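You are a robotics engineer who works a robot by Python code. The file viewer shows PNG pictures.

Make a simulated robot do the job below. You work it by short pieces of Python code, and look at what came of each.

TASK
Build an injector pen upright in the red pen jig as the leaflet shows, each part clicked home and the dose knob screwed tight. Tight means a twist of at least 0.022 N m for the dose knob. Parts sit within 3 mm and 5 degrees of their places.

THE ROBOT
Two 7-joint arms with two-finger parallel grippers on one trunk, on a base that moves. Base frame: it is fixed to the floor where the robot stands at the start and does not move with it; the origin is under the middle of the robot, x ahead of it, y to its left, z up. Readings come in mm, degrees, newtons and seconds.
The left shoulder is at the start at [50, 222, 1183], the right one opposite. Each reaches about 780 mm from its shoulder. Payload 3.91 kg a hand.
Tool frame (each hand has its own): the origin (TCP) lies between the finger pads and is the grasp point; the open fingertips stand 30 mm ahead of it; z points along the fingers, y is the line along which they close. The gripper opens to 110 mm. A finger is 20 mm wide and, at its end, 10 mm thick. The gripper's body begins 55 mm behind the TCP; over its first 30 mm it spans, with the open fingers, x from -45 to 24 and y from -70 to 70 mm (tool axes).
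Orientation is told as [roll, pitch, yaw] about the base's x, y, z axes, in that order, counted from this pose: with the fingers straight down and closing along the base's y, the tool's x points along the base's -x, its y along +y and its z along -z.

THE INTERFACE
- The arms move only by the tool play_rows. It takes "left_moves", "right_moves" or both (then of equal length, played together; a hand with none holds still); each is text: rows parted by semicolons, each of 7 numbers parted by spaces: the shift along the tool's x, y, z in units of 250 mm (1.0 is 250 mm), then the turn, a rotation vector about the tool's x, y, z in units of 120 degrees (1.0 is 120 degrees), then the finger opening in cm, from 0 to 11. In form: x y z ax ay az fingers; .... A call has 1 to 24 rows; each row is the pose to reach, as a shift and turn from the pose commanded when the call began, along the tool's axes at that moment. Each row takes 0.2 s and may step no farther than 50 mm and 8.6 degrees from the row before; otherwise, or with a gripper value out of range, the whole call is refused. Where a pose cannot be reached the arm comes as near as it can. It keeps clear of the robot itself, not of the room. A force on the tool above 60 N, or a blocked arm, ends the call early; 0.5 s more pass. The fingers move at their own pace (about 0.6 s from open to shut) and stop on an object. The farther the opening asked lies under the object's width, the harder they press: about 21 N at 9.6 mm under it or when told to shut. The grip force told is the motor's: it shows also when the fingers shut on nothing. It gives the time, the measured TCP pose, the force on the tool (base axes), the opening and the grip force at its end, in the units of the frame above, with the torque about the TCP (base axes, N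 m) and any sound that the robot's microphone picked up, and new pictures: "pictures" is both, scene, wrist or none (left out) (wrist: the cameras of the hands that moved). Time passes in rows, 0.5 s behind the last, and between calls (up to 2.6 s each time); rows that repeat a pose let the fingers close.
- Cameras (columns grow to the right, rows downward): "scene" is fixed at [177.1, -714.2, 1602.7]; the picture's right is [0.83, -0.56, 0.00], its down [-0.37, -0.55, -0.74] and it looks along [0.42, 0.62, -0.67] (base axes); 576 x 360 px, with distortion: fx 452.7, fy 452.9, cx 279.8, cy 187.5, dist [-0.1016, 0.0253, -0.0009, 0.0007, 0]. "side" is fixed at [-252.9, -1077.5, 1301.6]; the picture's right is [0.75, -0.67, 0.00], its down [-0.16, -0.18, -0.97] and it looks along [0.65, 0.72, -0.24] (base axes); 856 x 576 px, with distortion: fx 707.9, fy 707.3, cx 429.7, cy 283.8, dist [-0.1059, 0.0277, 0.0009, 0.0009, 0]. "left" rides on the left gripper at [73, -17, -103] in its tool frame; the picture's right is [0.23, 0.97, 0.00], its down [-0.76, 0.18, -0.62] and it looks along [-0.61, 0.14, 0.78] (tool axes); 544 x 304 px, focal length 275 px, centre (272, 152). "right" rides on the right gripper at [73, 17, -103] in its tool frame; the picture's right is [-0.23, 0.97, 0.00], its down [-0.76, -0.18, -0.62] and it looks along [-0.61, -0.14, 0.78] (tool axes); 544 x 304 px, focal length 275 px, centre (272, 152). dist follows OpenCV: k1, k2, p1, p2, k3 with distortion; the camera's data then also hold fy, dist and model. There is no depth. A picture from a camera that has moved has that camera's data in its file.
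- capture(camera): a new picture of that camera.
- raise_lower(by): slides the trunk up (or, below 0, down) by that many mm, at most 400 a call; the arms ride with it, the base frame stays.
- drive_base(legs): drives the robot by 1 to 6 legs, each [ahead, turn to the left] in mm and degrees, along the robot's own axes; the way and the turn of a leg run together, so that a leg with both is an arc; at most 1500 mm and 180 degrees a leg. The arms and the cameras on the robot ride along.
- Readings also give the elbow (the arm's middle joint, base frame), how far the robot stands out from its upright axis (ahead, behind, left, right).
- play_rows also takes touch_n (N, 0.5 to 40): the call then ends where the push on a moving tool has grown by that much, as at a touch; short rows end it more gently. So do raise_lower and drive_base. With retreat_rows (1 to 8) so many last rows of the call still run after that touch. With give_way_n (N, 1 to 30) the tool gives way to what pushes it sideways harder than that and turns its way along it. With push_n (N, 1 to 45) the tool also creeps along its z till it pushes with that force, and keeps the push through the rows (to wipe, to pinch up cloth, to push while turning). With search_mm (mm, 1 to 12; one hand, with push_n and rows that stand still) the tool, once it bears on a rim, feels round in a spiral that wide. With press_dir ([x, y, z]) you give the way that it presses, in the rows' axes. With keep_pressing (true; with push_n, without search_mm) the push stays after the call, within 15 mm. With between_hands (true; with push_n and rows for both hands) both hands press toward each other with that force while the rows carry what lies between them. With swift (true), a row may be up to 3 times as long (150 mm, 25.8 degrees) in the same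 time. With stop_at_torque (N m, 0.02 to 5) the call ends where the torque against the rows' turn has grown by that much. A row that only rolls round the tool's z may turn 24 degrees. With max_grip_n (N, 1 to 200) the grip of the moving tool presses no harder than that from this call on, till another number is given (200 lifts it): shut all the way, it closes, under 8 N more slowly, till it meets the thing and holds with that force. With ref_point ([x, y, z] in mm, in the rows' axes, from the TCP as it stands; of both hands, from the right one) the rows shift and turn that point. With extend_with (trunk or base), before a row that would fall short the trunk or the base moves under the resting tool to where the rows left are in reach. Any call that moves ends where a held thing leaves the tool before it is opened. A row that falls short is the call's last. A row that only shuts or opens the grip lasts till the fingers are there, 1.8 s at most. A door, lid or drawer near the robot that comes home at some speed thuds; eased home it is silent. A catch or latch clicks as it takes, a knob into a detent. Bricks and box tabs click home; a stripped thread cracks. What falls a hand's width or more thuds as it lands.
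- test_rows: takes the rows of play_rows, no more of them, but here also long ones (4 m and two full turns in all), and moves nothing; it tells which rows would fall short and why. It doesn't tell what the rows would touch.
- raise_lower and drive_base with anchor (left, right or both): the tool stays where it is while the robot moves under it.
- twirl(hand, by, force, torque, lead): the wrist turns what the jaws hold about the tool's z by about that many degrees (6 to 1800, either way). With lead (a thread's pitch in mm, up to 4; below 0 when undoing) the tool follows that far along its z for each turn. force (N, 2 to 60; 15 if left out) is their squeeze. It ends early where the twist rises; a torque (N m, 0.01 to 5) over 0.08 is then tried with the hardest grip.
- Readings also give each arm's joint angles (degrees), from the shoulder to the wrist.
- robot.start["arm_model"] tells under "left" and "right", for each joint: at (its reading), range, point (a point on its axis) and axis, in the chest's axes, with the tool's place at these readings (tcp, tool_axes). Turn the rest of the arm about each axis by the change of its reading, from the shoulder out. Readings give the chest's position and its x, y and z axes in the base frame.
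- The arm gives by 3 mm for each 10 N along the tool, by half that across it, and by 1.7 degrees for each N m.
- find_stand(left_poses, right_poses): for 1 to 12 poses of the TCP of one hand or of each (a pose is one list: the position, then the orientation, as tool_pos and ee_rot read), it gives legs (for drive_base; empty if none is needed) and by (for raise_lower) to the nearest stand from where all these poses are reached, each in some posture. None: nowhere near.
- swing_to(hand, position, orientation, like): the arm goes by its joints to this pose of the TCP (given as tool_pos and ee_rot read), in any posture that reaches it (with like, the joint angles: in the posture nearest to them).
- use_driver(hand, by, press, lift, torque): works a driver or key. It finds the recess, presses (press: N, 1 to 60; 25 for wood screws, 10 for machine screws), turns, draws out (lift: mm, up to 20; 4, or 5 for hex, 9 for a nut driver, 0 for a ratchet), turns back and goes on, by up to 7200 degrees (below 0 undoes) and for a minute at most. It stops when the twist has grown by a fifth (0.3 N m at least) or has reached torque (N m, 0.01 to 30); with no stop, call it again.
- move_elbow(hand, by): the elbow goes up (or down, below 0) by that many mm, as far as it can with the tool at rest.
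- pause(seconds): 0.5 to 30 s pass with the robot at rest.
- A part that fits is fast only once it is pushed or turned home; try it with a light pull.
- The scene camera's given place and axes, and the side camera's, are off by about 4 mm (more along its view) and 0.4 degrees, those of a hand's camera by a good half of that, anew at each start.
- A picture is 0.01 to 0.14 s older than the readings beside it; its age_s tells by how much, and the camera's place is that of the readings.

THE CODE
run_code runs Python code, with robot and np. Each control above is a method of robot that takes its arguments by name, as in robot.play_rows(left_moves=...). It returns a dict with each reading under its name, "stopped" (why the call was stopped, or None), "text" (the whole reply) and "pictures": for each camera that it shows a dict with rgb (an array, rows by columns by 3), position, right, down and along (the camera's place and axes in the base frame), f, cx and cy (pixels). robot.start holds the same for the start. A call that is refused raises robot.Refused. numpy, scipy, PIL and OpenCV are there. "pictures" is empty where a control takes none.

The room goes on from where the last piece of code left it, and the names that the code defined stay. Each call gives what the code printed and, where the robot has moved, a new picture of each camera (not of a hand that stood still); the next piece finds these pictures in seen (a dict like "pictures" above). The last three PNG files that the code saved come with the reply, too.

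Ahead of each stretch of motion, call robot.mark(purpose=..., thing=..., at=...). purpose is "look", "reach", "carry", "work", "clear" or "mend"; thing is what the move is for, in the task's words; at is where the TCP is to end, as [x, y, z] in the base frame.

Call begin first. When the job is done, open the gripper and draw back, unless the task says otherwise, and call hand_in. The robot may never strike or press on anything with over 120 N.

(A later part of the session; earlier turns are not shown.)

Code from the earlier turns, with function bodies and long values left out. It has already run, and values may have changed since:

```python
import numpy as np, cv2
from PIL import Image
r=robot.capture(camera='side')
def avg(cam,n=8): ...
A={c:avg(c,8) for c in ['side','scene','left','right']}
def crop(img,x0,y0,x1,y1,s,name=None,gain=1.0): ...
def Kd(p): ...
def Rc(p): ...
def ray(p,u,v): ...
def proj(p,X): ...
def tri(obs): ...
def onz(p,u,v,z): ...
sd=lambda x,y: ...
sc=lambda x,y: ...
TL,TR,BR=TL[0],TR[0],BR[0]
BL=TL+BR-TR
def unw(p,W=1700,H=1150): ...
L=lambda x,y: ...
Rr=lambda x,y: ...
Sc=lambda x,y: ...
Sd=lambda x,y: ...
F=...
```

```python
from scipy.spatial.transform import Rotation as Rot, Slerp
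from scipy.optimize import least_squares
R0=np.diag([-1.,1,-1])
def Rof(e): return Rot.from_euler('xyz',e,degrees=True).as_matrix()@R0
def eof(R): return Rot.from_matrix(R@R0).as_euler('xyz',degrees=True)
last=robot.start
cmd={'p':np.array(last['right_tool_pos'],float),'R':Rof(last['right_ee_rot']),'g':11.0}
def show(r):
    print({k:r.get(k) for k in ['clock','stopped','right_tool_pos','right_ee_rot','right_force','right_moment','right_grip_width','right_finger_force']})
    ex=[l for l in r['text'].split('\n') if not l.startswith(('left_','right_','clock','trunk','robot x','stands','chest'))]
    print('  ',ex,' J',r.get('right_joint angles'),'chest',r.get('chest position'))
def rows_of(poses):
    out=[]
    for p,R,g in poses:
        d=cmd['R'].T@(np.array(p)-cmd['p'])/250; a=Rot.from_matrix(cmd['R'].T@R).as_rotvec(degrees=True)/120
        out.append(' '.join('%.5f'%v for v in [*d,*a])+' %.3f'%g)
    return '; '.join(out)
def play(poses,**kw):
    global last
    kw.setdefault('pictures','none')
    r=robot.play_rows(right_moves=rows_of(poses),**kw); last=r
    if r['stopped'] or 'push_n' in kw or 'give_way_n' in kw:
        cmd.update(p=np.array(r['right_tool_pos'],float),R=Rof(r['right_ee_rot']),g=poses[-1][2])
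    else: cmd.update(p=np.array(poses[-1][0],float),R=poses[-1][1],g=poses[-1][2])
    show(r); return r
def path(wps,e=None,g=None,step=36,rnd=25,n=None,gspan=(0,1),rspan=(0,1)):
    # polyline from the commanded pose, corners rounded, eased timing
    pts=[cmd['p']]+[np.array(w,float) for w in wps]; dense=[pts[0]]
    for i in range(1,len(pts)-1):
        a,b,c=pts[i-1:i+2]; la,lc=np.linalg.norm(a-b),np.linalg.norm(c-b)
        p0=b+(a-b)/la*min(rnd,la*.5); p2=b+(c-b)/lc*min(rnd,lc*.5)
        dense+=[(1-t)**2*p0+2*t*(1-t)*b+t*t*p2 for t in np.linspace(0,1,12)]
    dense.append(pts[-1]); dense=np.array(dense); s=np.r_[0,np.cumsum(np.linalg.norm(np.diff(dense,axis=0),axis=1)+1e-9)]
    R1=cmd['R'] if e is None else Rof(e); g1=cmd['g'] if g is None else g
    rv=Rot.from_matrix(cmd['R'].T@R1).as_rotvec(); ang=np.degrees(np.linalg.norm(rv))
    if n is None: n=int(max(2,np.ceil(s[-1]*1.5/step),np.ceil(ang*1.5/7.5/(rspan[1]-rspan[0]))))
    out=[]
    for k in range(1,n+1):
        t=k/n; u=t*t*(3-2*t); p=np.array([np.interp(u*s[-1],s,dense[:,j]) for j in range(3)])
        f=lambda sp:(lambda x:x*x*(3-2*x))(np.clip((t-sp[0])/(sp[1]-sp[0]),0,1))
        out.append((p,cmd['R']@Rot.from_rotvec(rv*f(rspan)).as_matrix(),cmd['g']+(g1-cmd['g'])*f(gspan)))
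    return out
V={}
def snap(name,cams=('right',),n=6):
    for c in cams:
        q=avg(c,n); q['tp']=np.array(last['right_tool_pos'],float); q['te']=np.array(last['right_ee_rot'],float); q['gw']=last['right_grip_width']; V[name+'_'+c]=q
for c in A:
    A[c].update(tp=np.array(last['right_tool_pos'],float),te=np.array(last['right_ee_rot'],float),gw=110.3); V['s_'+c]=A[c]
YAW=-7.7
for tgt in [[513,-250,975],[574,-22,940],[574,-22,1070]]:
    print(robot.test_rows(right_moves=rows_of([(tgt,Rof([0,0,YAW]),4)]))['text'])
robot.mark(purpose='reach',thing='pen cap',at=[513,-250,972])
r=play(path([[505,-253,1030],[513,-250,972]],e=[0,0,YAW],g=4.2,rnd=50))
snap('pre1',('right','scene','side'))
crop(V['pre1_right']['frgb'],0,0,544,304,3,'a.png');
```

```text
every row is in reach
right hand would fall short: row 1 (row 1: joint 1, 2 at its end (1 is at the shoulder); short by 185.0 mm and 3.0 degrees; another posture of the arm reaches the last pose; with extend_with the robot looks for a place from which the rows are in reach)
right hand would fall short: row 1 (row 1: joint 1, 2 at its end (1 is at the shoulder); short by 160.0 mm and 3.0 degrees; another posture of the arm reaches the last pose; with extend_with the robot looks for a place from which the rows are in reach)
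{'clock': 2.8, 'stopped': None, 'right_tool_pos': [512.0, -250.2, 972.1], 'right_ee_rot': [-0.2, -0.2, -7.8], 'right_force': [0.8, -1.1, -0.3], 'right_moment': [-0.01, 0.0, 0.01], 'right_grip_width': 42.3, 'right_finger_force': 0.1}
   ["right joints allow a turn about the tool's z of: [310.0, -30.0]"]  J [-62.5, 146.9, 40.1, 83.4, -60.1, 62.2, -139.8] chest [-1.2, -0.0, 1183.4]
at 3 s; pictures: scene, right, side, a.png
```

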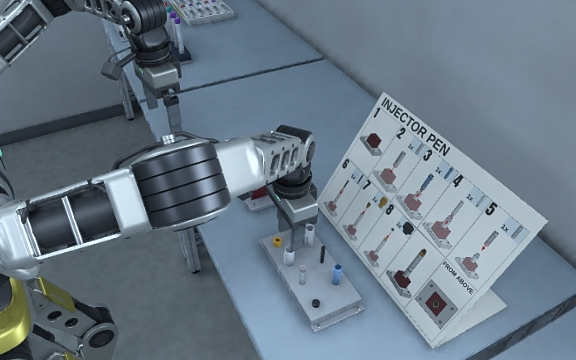

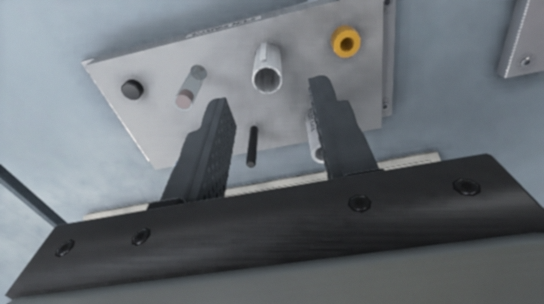

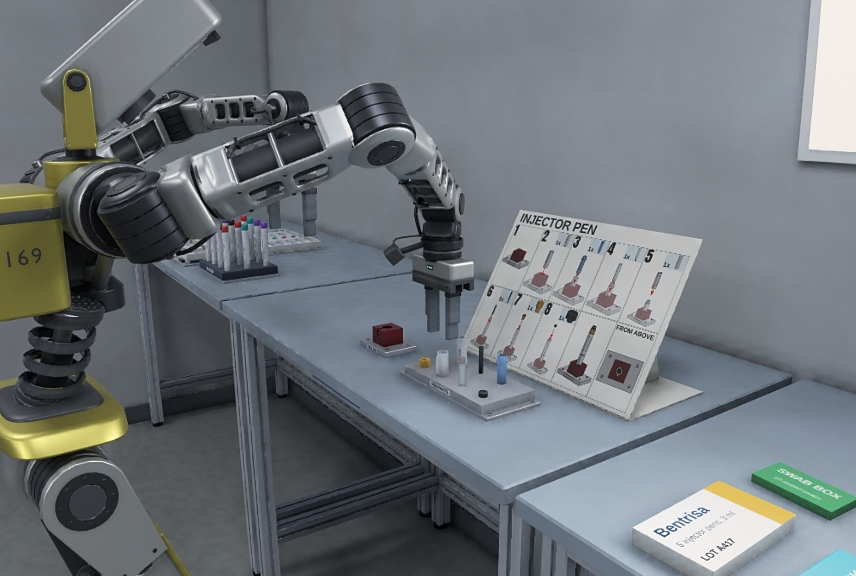

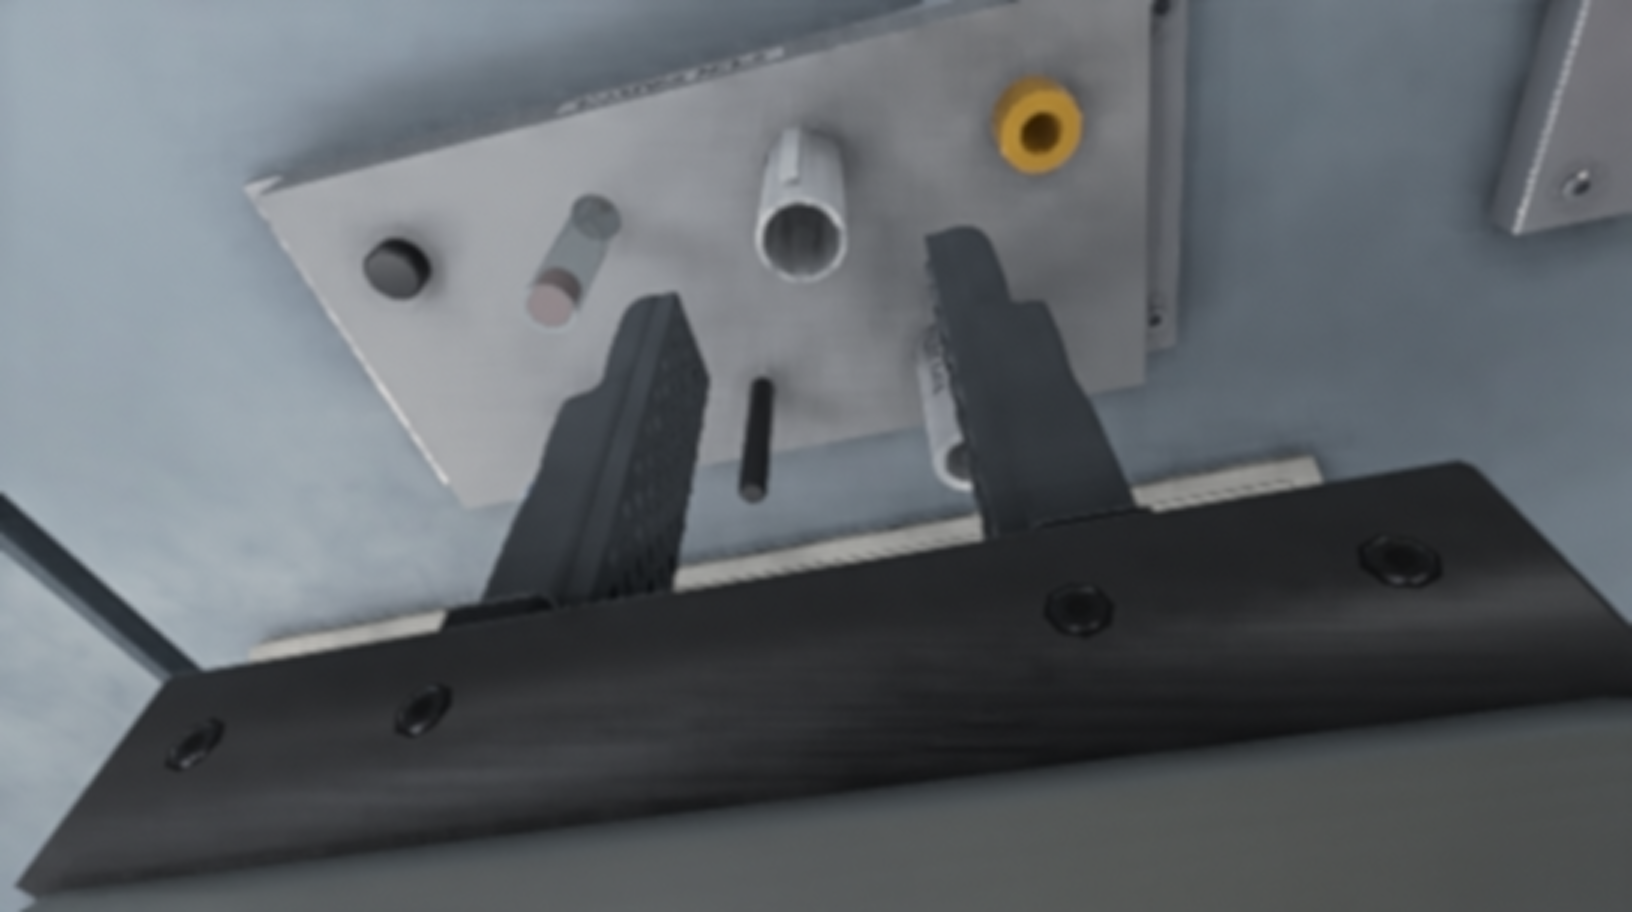

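```python
M=robot.start['arm_model']['right']
def fk(q):
    R=np.eye(3);t=np.zeros(3);pts=[]
    for i in range(7):
        a=np.array(M['axis'][i]);a/=np.linalg.norm(a);p=np.array(M['point'][i]);pts.append(R@p+t)
        Ri=Rot.from_rotvec(a*np.radians(q[i]-M['at'][i])).as_matrix()
        t=R@(p-Ri@p)+t;R=R@Ri
    return R@np.array(M['tcp'])+t,R@np.array(M['tool_axes']).T,pts
q0=np.array(last['right_joint angles']);print(fk(q0)[0]+last['chest position'])
rg=np.array(M['range'])
def ik(p,R,q):
    def f(x):
        a,b,_=fk(x); m=np.minimum(x-rg[:,0],rg[:,1]-x)
        return np.r_[(a-p),300*Rot.from_matrix(b.T@R).as_rotvec(),0.02*np.maximum(0,30-m),0.001*(x-q)]
    s=least_squares(f,np.clip(q,rg[:,0]+.1,rg[:,1]-.1),bounds=(rg[:,0],rg[:,1]),max_nfev=60); x=s.x
    return x,np.linalg.norm(s.fun[:6]),np.minimum(x-rg[:,0],rg[:,1]-x).min()
T={'cap':[513,-250,925],'blue':[564,-338,935],'barrel':[577,-230,930],'btn':[498,-358,903],'btnup':[498,-358,1000],'jig':[574,-22,925],'jigup':[574,-22,1080]}
for th,ah,dz in [(0,100,-100),(20,0,-100),(25,0,0),(25,0,-100),(35,0,0),(35,0,-100),(45,0,0),(45,0,-100),(30,60,0),(30,60,-100),(20,100,-100),(30,100,0)]:
    Rb=Rot.from_euler('z',th,degrees=True).as_matrix(); c=np.array([ah*np.cos(np.radians(th/2)),ah*np.sin(np.radians(th/2)),1183.4+dz]); o=[]
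    for k,p in T.items():
        x,e,m=ik(Rb.T@(np.array(p)-c),Rb.T@Rof([0,0,YAW]),q0); o.append('%s e%.0f m%.0f'%(k,e,m))
    print(th,ah,dz,o)
print(robot.find_stand(right_poses=[p+[0,0,YAW] for p in T.values()])['text'])
for uv in [(222,303),(508,492),(440,268),(790,378)]: print(onz(A['side'],*uv,842).round())
print(tri([(A['side'],235,225),(A['scene'],172,15)]))
```

```text
[ 511.52329502 -250.55115542  972.15804528]
0 100 -100 ['cap e0 m15', 'blue e0 m18', 'barrel e0 m5', 'btn e0 m29', 'btnup e0 m28', 'jig e93 m0', 'jigup e95 m0']
20 0 -100 ['cap e0 m32', 'blue e0 m21', 'barrel e0 m21', 'btn e0 m20', 'btnup e0 m22', 'jig e3 m0', 'jigup e8 m0']
25 0 0 ['cap e0 m36', 'blue e0 m23', 'barrel e0 m18', 'btn e0 m23', 'btnup e0 m12', 'jig e4 m0', 'jigup e0 m4']
25 0 -100 ['cap e0 m37', 'blue e0 m22', 'barrel e0 m30', 'btn e0 m12', 'btnup e0 m21', 'jig e0 m4', 'jigup e0 m1']
35 0 0 ['cap e0 m30', 'blue e0 m19', 'barrel e0 m37', 'btn e0 m16', 'btnup e0 m4', 'jig e0 m8', 'jigup e0 m20']
35 0 -100 ['cap e0 m29', 'blue e0 m5', 'barrel e0 m29', 'btn e0 m4', 'btnup e0 m18', 'jig e0 m19', 'jigup e0 m16']
45 0 0 ['cap e0 m12', 'blue e0 m13', 'barrel e0 m16', 'btn e0 m10', 'btnup e0 m2', 'jig e0 m25', 'jigup e0 m30']
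45 0 -100 ['cap e0 m22', 'blue e0 m16', 'barrel e0 m3', 'btn e0 m2', 'btnup e0 m11', 'jig e0 m30', 'jigup e0 m22']
30 60 0 ['cap e0 m23', 'blue e0 m18', 'barrel e0 m36', 'btn e0 m16', 'btnup e0 m3', 'jig e0 m9', 'jigup e0 m19']
30 60 -100 ['cap e0 m22', 'blue e0 m3', 'barrel e0 m33', 'btn e0 m3', 'btnup e0 m19', 'jig e0 m18', 'jigup e0 m17']
20 100 -100 ['cap e0 m18', 'blue e0 m10', 'barrel e0 m32', 'btn e0 m25', 'btnup e0 m23', 'jig e0 m6', 'jigup e0 m6']
30 100 0 ['cap e0 m14', 'blue e0 m14', 'barrel e0 m28', 'btn e0 m12', 'btnup e0 m2', 'jig e0 m12', 'jigup e0 m20']
legs: [[0.0, 26.6], [167.7, 0.0], [0.0, -26.6]]
by: 0.0
[486. 526. 842.]
[ 346. -555.  842.]
[1165.  461.  842.]
[1012. -640.  842.]
(array([ 795.62425433, 1005.63420601,  940.97223282]), [24.3, 24.3])
at 3 s; pictures: scene, side
```

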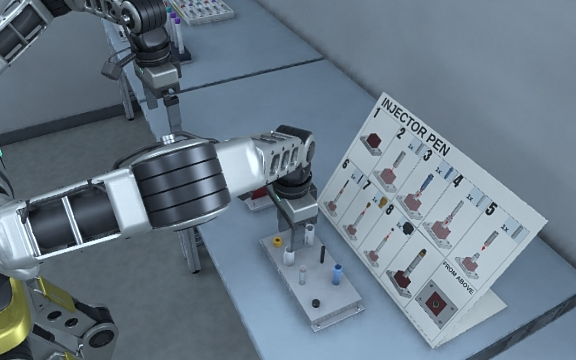

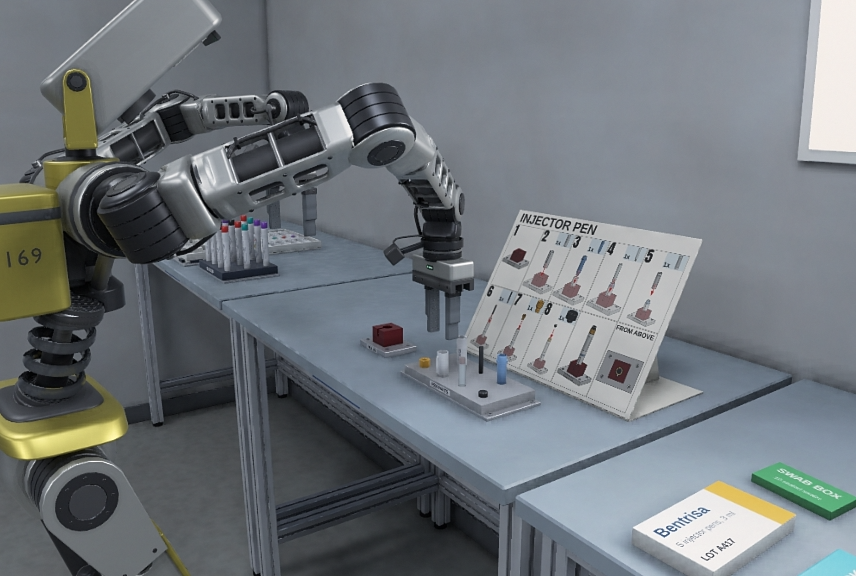

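```python
for th,dz in [(36,0),(40,0)]:
    Rb=Rot.from_euler('z',th,degrees=True).as_matrix(); c=np.array([0,0,1183.4+dz])
    for k,p in T.items():
        x,e,m=ik(Rb.T@(np.array(p)-c),Rb.T@Rof([0,0,YAW]),q0); print(th,k,x.round(),round(e,1),round(m),(Rb@fk(x)[2][3]+c).round())
crop(V['pre1_right']['frgb'],215,20,380,120,9,'a.png');
crop(V['s_left']['frgb'],165,75,260,155,14,'b.png',1.4);
crop(V['pre1_side']['frgb'],350,310,430,365,16,'c.png',1.6);
```

```text
36 cap [   4.  118.  -44.  112.  -72.   46. -134.] 0.0 29 [ 334. -366. 1310.]
36 blue [ -43.   67.   52.   91. -107.   96. -153.] 0.0 19 [ 286. -413. 1101.]
36 barrel [   1.  102.  -24.   97.  -80.   65. -134.] 0.0 38 [ 357. -377. 1236.]
36 btn [ -49.   52.   58.  103. -113.   97. -156.] 0.0 16 [ 217. -420. 1064.]
36 btnup [ -52.   58.   74.  105. -105.  111. -154.] 0.0 4 [ 235. -427. 1092.]
36 jig [ -57.  132.   26.   94.  -66.   53. -111.] 0.0 9 [ 444. -219. 1281.]
36 jigup [ -40.  127.   35.   93.  -62.   79. -113.] 0.0 20 [ 414. -258. 1318.]
40 cap [ -46.   57.   53.  113. -110.  100. -137.] 0.0 15 [ 270. -400. 1071.]
40 blue [ -47.   60.   60.   92. -110.   99. -156.] 0.0 16 [ 285. -400. 1086.]
40 barrel [  -1.  114.  -37.   99.  -66.   51. -140.] 0.0 32 [ 373. -338. 1294.]
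40 btn [ -52.   46.   64.  103. -114.   99. -159.] 0.0 13 [ 216. -406. 1057.]
40 btnup [ -56.   52.   80.  106. -106.  112. -156.] 0.0 3 [ 235. -415. 1086.]
40 jig [ -51.  126.   20.   98.  -68.   53. -110.] 0.0 15 [ 450. -221. 1283.]
40 jigup [ -33.  121.   29.   97.  -65.   80. -111.] 0.0 26 [ 420. -263. 1312.]
at 3 s; pictures: a.png, b.png, c.png
```

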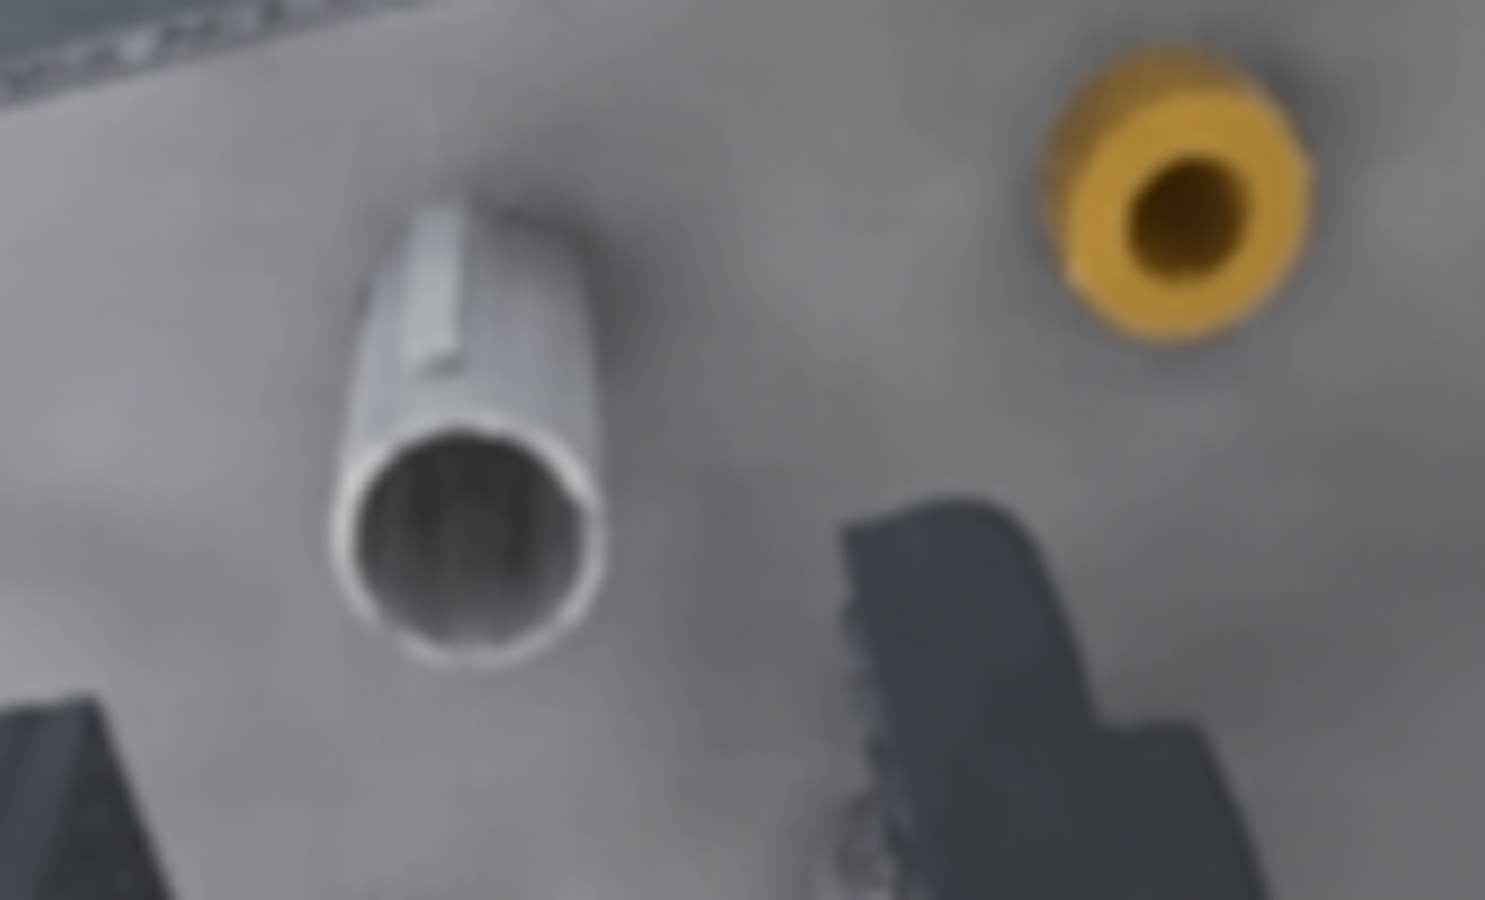

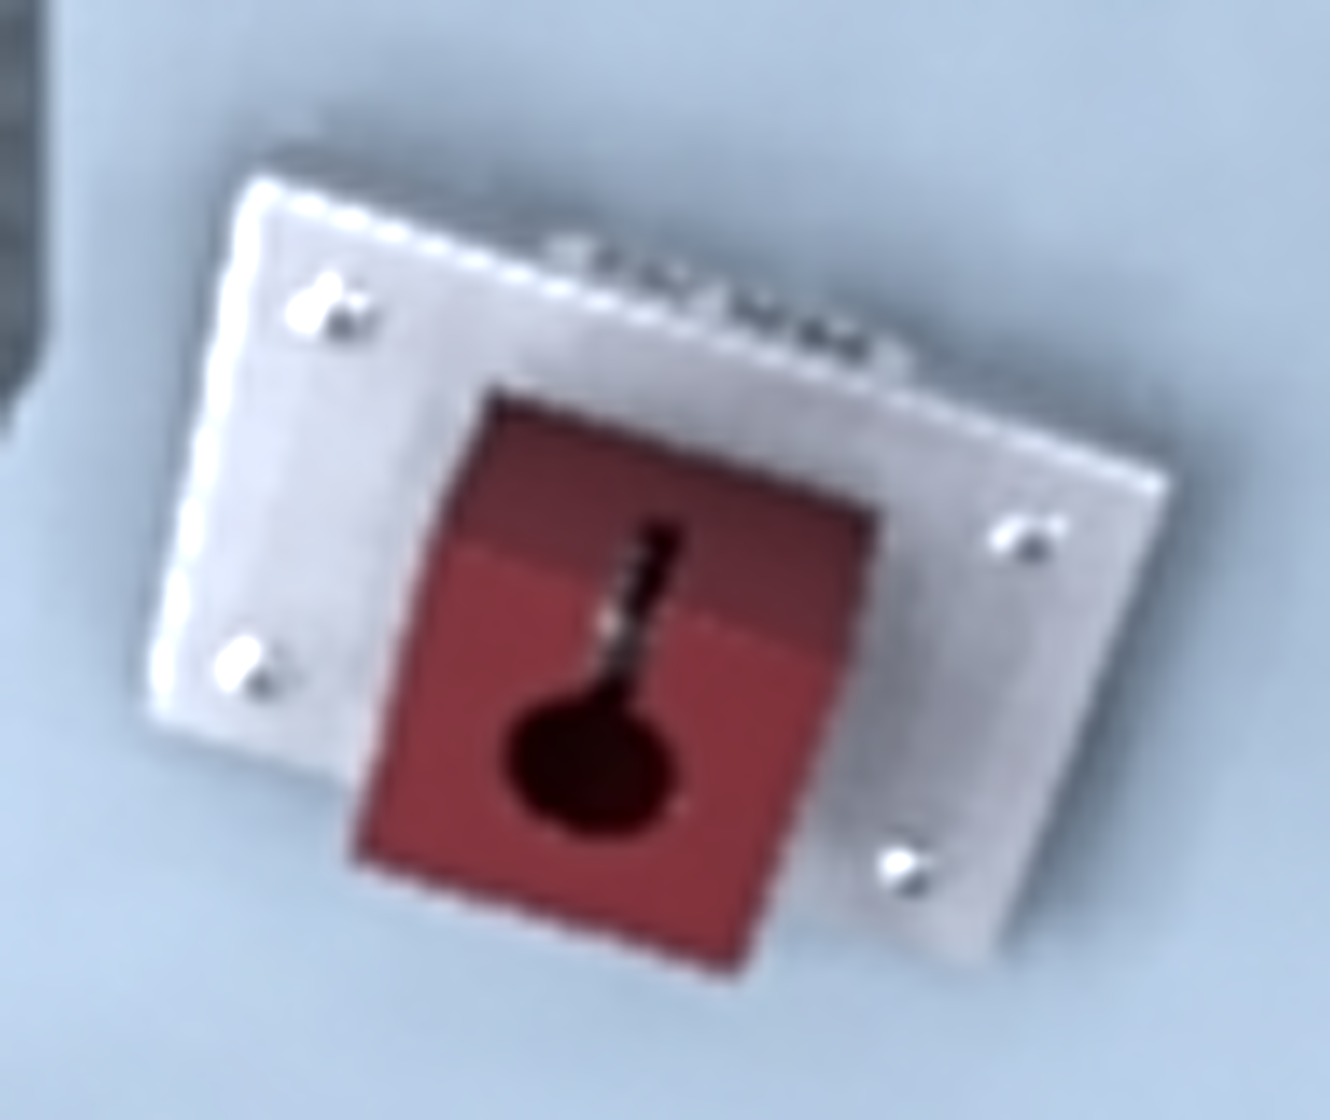

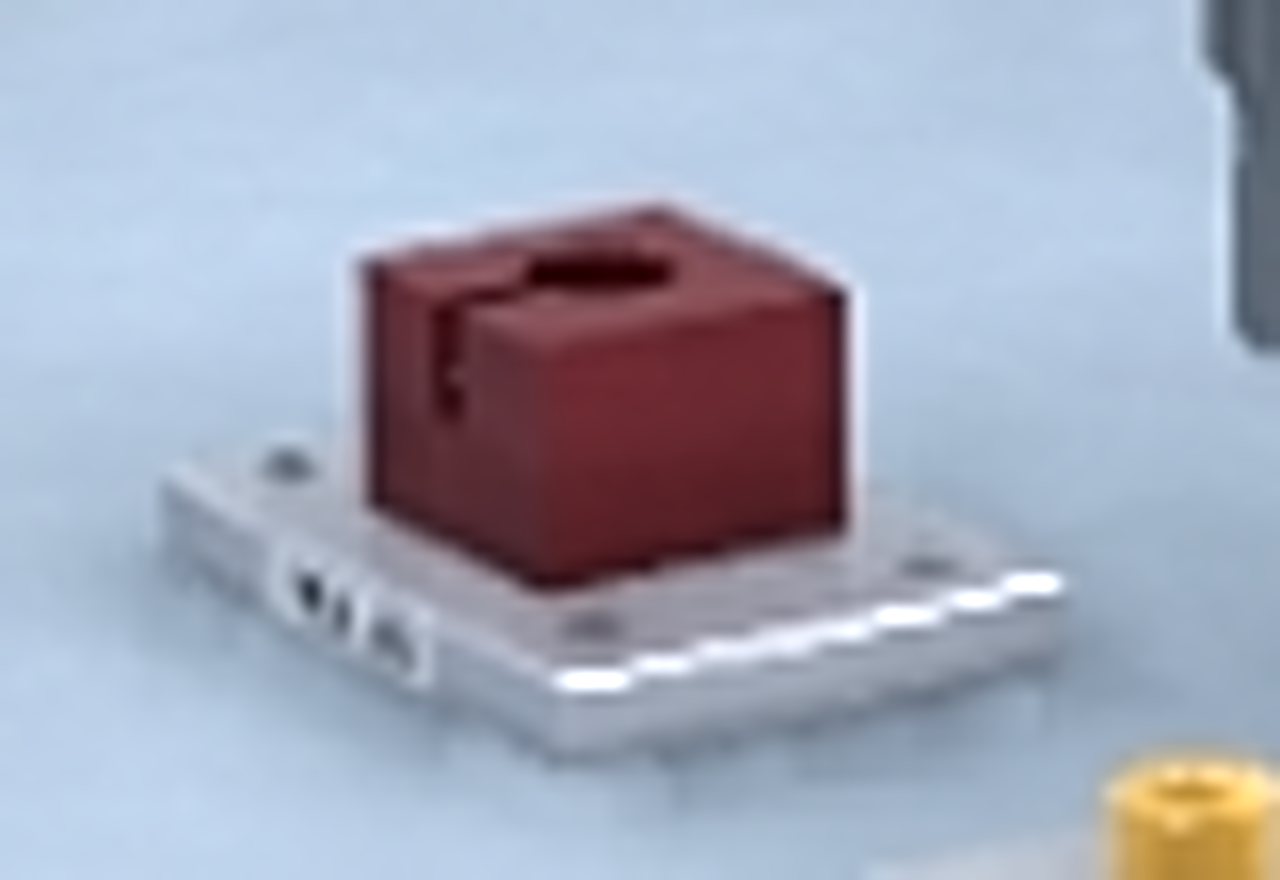

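```python
robot.mark(purpose='reach',thing='pen cap',at=[513,-250,972])
r=robot.drive_base(legs=[[0,38]],anchor='right'); last=r; show(r); print(r['text'])
cmd.update(p=np.array(r['right_tool_pos'],float),R=Rof(r['right_ee_rot']))
snap('pre1b',('right','left'))
for tgt in [[513,-250,925],[574,-22,925],[574,-22,1070],[498,-358,903],[564,-338,1000]]:
    print(robot.test_rows(right_moves=rows_of([(tgt,Rof([0,0,YAW]),4)]))['text'])
crop(V['pre1b_right']['frgb'],0,0,544,304,3,'a.png');
```

```text
{'clock': 6.7, 'stopped': None, 'right_tool_pos': [512.8, -252.7, 973.6], 'right_ee_rot': [0.1, -0.2, -7.8], 'right_force': [0.0, -0.1, 0.0], 'right_moment': [-0.03, -0.03, 0.01], 'right_grip_width': 42.3, 'right_finger_force': 0.0}
   ['cut short: leg 1']  J [-30.6, 108.5, 15.0, 105.2, -78.5, 69.8, -129.6] chest [1.5, 0.1, 1181.9]
clock: 6.7
left_tool_pos: [360.3, 183.8, 1125.6]
left_ee_rot: [-0.1, 0.1, 22.3]
left_force: [-1.1, -0.2, 0.5]
left_moment: [-0.02, -0.06, 0.01]
left_grip_width: 110.2
left_finger_force: 0.0
left_joint angles: [114.4, 20.3, -94.5, 96.0, -66.8, 91.6, -104.8]
left_elbow: [171.4, 400.9, 1298.5]
right_tool_pos: [512.8, -252.7, 973.6]
right_ee_rot: [0.1, -0.2, -7.8]
right_force: [0.0, -0.1, 0.0]
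right_moment: [-0.03, -0.03, 0.01]
right_grip_width: 42.3
right_finger_force: 0.0
right_joint angles: [-30.6, 108.5, 15.0, 105.2, -78.5, 69.8, -129.6]
right_elbow: [298.2, -422.0, 1256.8]
trunk travel left (down, up): [-424.0, 58.0]
robot x, y, heading: [0.9, -3.3, 22.3]
stands out: [448.0, 293.0, 364.0, 570.0]
chest position: [1.5, 0.1, 1181.9]
chest axes: [[0.9259, 0.3778, 0.0001], [-0.3778, 0.9259, 0.0], [-0.0001, -0.0001, 1.0]]
cut short: leg 1
every row is in reach
right hand would fall short: row 1 (row 1: joint 1, 2 at its end (1 is at the shoulder); short by 26.0 mm and 0.0 degrees; another posture of the arm reaches the last pose; with extend_with the robot looks for a place from which the rows are in reach)
every row is in reach
every row is in reach
every row is in reach
at 7 s; pictures: scene, left, side, a.png
```

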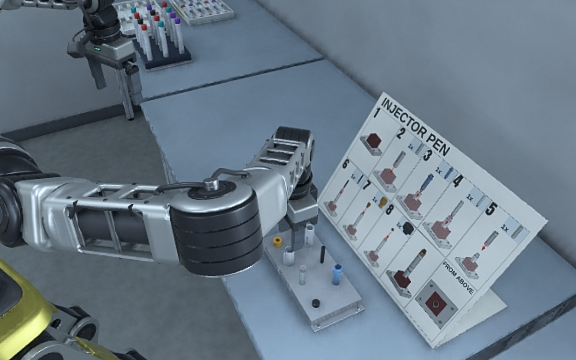

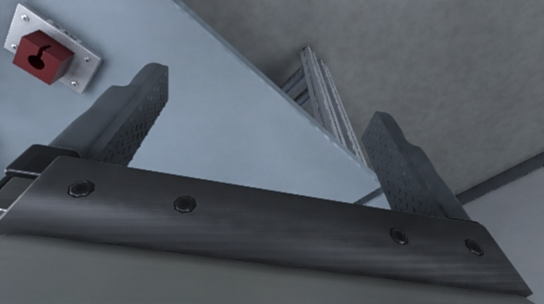

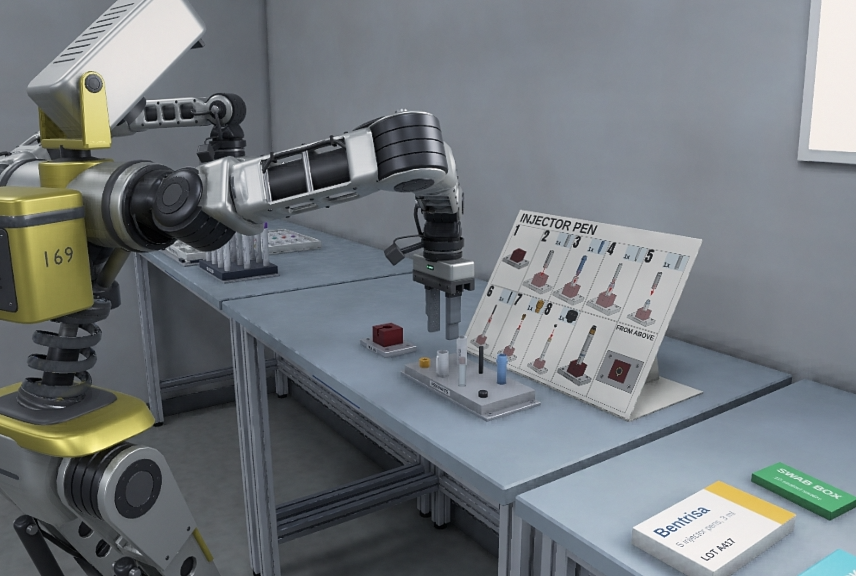

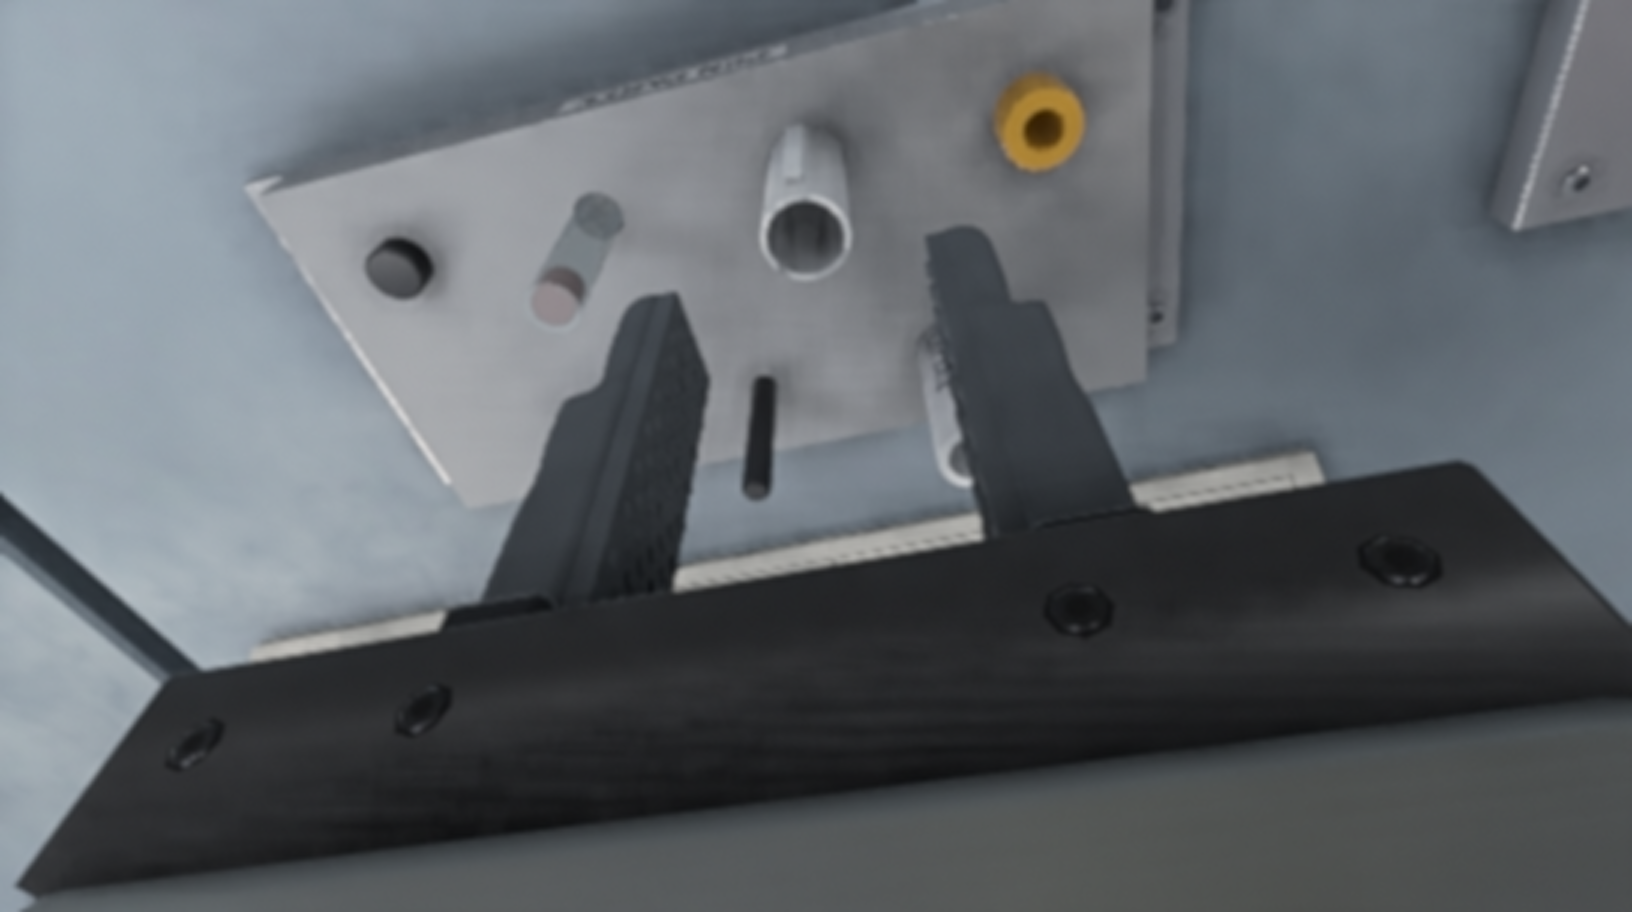

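```python
def camtool(p):
    Rt=Rof(p['te']); return Rt.T@(p['position']-p['tp']), Rc(p)@Rt
for k in ['s_right','pre1_right','pre1b_right']:
    t,R=camtool(V[k]); print(k,t.round(2),R.round(4).tolist())
def grid(img,x0,y0,x1,y1,s,gain=1,pts=None,gamma=1):
    im=crop(255*(img/255)**gamma,x0,y0,x1,y1,s,None,gain).copy()
    if pts is not None:
        for u,v in pts: cv2.circle(im,(int(round((u-x0+.5)*s-.5)),int(round((v-y0+.5)*s-.5))),2,(255,0,0),-1)
    return im
def tp2(p,X): return proj(p,np.array(X)@Rof(p['te']).T+p['tp'])
ims=[]
for k,boxes in [('s_right',[(140,100,200,160),(360,50,420,110)]),('pre1b_right',[(195,88,255,148),(295,65,355,125)])]:
    p=V[k];w=p['gw']/2; pts=tp2(p,[[sx*10,sy*w,30] for sx in(1,-1) for sy in(1,-1)]); print(pts.round(1))
    ims.append(np.hstack([grid(p['frgb'],*b,12,1.5,pts) for b in boxes]))
Image.fromarray(np.vstack(ims)).save('a.png')
```

```text
s_right [  74.77   18.43 -105.3 ] [[-0.229, 0.9734, -0.0004], [-0.7605, -0.1792, -0.6241], [-0.6076, -0.1426, 0.7814]]
pre1_right [  73.84   16.72 -104.52] [[-0.2254, 0.9743, 0.0013], [-0.7633, -0.1758, -0.6216], [-0.6054, -0.1411, 0.7833]]
pre1b_right [  75.06   17.3  -102.33] [[-0.2265, 0.974, 0.0005], [-0.7612, -0.1767, -0.624], [-0.6077, -0.1417, 0.7814]]
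[[371.5  69.8]
 [171.4 113.1]
 [371.8 103.9]
 [186.2 140.9]]
[[307.9  86.8]
 [230.  103.3]
 [313.1 119. ]
 [240.9 133.1]]
at 7 s; pictures: a.png
```

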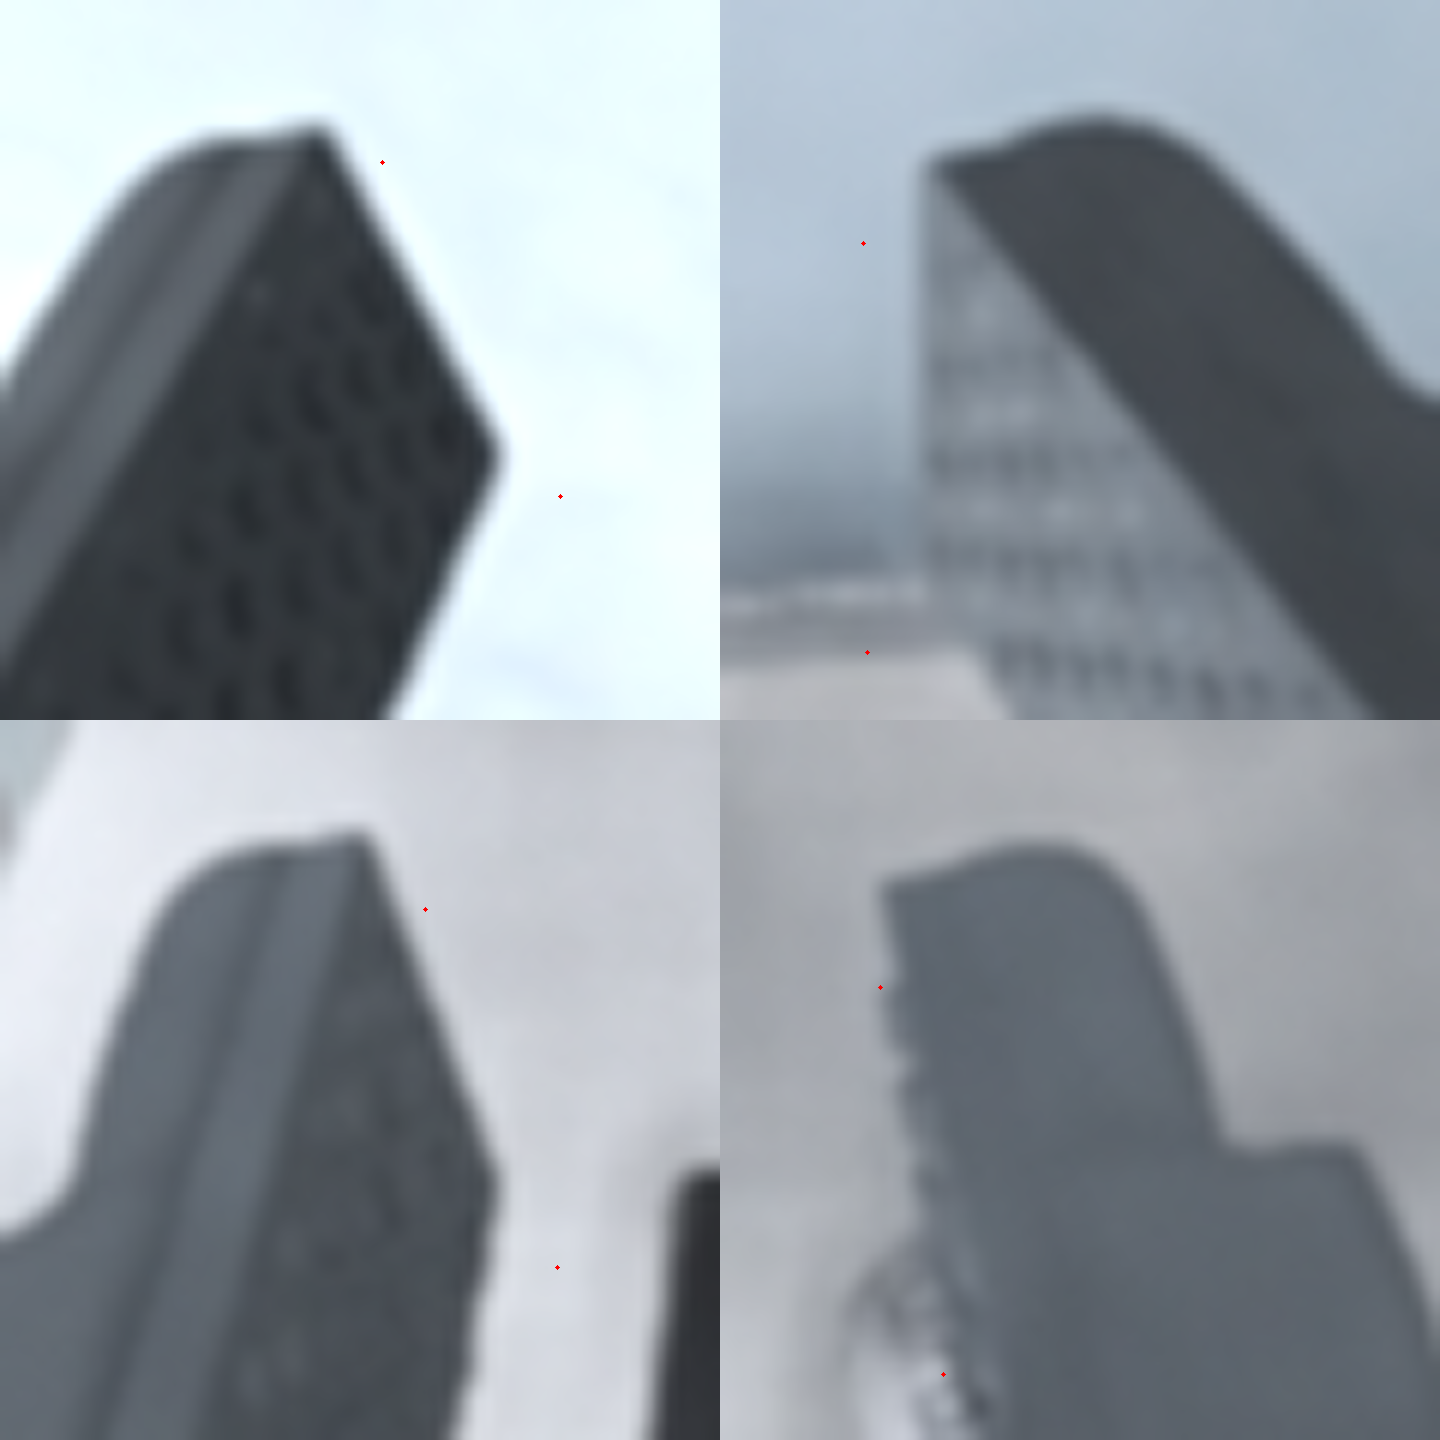

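```python
for k in ['s_right','pre1_right','pre1b_right','s_left','pre1b_left']:
    p=V[k]; print(k,p['position'],p['right'],p['down'],p['along'],p['tp'],p['te'])
for i in range(3):
    p=robot.capture(camera='right')['pictures']['right']; print(p['position'],p['along'])
def gray(p): return cv2.cvtColor(p['frgb'].astype(np.float32),cv2.COLOR_RGB2GRAY)
def track(pa,pb,uv,h=10):
    ga,gb=gray(pa),gray(pb); t=cv2.getRectSubPix(ga,(2*h+1,2*h+1),uv); W=np.array([[1,0,uv[0]-h],[0,1,uv[1]-h]],np.float32)
    c,W=cv2.findTransformECC(t,gb,W,cv2.MOTION_TRANSLATION,(3,100,1e-6),None,1); return W[:,2]+h
a,b=V['pre1_right'],V['pre1b_right']
for nm,uv,z in [('btn',(132,89),877),('knob',(346,43),885),('cap',(267,80),913),('cart',(184,101),917),('rod',(250,160),916),('screw',(526,61),858),('corner',(86,62),870)]:
    m=track(a,b,uv); X=onz(a,*uv,z); print(nm,(m-uv).round(2),(proj(b,X)[0]-uv).round(2))
```

```text
s_right [ 273.6 -290.9 1212.7] [2.273e-01 9.738e-01 4.000e-04] [ 0.7609 -0.1779  0.6241] [ 0.6078 -0.1416 -0.7813] [ 348.4 -309.2 1107.4] [0.  0.  0.1]
pre1_right [ 440.8 -223.2 1076.3] [ 0.3556  0.9346 -0.0039] [ 0.7305 -0.2753  0.6249] [ 0.583  -0.225  -0.7807] [ 512.  -250.2  972.1] [-0.2 -0.2 -7.8]
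pre1b_right [ 440.4 -225.5 1075.7] [0.3566 0.9343 0.002 ] [ 0.7279 -0.2792  0.6263] [ 0.5857 -0.2219 -0.7795] [ 512.8 -252.7  973.6] [ 0.1 -0.2 -7.8]
s_left [ 330.4   15.9 1228.7] [-2.290e-01  9.734e-01 -7.000e-04] [0.7603 0.1794 0.6243] [ 0.6079  0.1424 -0.7811] [ 348.4 -309.2 1107.4] [0.  0.  0.1]
pre1b_left [ 298.1  139.5 1229.1] [-0.58    0.8145 -0.0023] [0.6366 0.4551 0.6225] [ 0.5081  0.3595 -0.7826] [ 512.8 -252.7  973.6] [ 0.1 -0.2 -7.8]
[ 440.4 -225.5 1075.7] [ 0.5857 -0.2219 -0.7795]
[ 440.4 -225.5 1075.7] [ 0.5857 -0.2219 -0.7795]
[ 440.4 -225.5 1075.7] [ 0.5857 -0.2219 -0.7795]
btn [ 0.66 -0.22] [ 0.75 -0.19]
knob [ 0.95 -1.16] [ 2.1 -1.2]
cap [ 1.56 -0.69] [ 2.23 -0.78]
cart [ 1.26 -0.62] [ 1.74 -0.35]
rod [ 1.1  -0.59] [ 1.89 -0.33]
screw [-0.06 -1.59] [ 1.47 -1.65]
corner [ 0.3  -0.09] [ 0.27 -0.23]
at 7 s; pictures: none, as the robot has not moved
```

```python
Rn=np.mean([camtool(V[k])[1] for k in ['s_right','pre1_right','pre1b_right']],0); u_,s_,v_=np.linalg.svd(Rn); Rn=u_@v_
tn=np.array([73.4,17.2,-103.3]); fc=275.3
def pcam(Xt,t,R):
    Y=(np.atleast_2d(Xt)-t)@R.T; return np.c_[fc*Y[:,0]/Y[:,2]+271.5,fc*Y[:,1]/Y[:,2]+151.5]
FO=[(110.3,1,-1,166.6,109.5),(110.3,-1,-1,181.75,137.4),(110.3,1,1,376.3,62.8),(110.3,-1,1,376.3,98.7),(42.3,1,-1,225.1,96.5),(42.3,-1,-1,236.3,125.8),(42.3,1,1,307.5,77.8)]
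def fres(x):
    t=tn+x[:3];R=Rn@Rot.from_rotvec(np.radians(x[3:6])).as_matrix()
    e=[(pcam([sx*(10+x[7]),sy*(w/2+x[6]),30+x[8]],t,R)[0]-[u,v])/0.4 for w,sx,sy,u,v in FO]
    return np.r_[np.ravel(e),x[:3]/2,x[3:6]/.25,x[6]/1,x[7]/.5,x[8]/.5]
s=least_squares(fres,np.zeros(9));print(s.x.round(2),(s.fun[:14]*.4).round(2))
tc=tn+s.x[:3];Rcam=Rn@Rot.from_rotvec(np.radians(s.x[3:6])).as_matrix()
def view(p,tp,te):
    q=dict(p);Rt=Rof(te);q['position']=np.array(tp)+Rt@tc;R=Rcam@Rt.T;q['right'],q['down'],q['along']=R;q['cx']=271.5;q['cy']=151.5;return q
def edgefit(p,model,x0,sign,ch=None,half=2.5,it=4,prior=None):
    # model(x)->list of (pts3d, pts3d displaced outward); sign: +1 brighter outward
    from scipy.ndimage import map_coordinates,gaussian_filter
    g=gaussian_filter(gray(p) if ch is None else ch,0.5); x=np.array(x0,float)
    for i in range(it):
        X,Xo=model(x); u=proj(p,X); tng=proj(p,Xo)-u; n=np.c_[tng[:,1],-tng[:,0]]; n/=np.linalg.norm(n,axis=1)[:,None]
        ts=np.arange(-half,half+.01,.1); S=u[:,None]+ts[None,:,None]*n[:,None]
        pr=map_coordinates(g,[S[...,1],S[...,0]],order=3,mode='nearest'); d=np.gradient(pr,axis=1)*10
        d=np.abs(d) if sign is None else d*np.reshape(sign,(-1,1))
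        k=d.argmax(1); w=d.max(1); ok=(k>0)&(k<len(ts)-1)&(w>2); E=u+ts[k][:,None]*n
        f=lambda y:np.r_[((proj(p,model(y)[0])-E)*n).sum(1)[ok],[] if prior is None else prior(y)]
        s=least_squares(f,x,loss='soft_l1',f_scale=.3); x=s.x
    return x,np.sqrt(np.mean(s.fun**2)),E[ok]
def circ(c,r,a0=0,a1=360,n=48):
    a=np.radians(np.linspace(a0,a1,n,endpoint=False)); f=lambda a:np.c_[c[0]+r*np.cos(a),c[1]+r*np.sin(a),np.full(n,c[2])]; return f(a),f(a+.01)
def fitcirc(p,c,r,sign=None,a0=0,a1=360,ch=None,half=2.5):
    return edgefit(p,lambda x:circ([x[0],x[1],c[2]],x[2],a0,a1),[c[0],c[1],r],sign,ch,half)
vs=view(V['s_right'],[348.4,-309.1,1107.8],[0,0,.05]); va=view(V['pre1_right'],[512.7,-250.1,972.1],[-.1,-.1,-7.75]); vb=view(V['pre1b_right'],[512.5,-252,972.6],[.1,-.1,-7.8])
S0=lambda x,y:(vs,220+x/4.5-.5,80+y/4.5-.5); P1=lambda x,y:(va,x/3-.5,y/3-.5)
for k,o in {'cap':[S0(545,270),P1(801,239)],'knob':[S0(702,201),P1(1040,132)],'rod':[S0(450,434),P1(753,492)],'cart':[S0(359,296),P1(551,305)],'btn':[S0(181,231),P1(393,273)],'fr':[S0(92,164),P1(257,197)],'br':[S0(136,416),P1(465,507)],'bl':[S0(738,371),P1(1143,381)]}.items():
    X,e=tri(o);print(k,X.round(1),e)
```

```text
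[-2.51  0.44  0.37  0.01  0.09 -0.16  1.01 -0.16 -0.02] [-0.14 -0.4   0.01  0.   -0.05  0.27 -0.11 -0.5  -0.   -0.26  0.15  0.58
  0.16  0.32]
cap [ 510.5 -251.6  913.2] [0.4, 0.4]
knob [ 519.2 -196.9  881.4] [0.1, 0.1]
rod [ 567.3 -287.3  917.4] [0.5, 0.5]
cart [ 503.9 -306.5  917.3] [0.1, 0.1]
btn [ 495.8 -360.7  877.2] [0.4, 0.4]
fr [ 467.9 -382.8  871.9] [0.4, 0.4]
br [ 576.2 -399.3  870.7] [0.2, 0.2]
bl [ 604.9 -181.4  871.3] [0.4, 0.4]
at 7 s; pictures: none, as the robot has not moved
```

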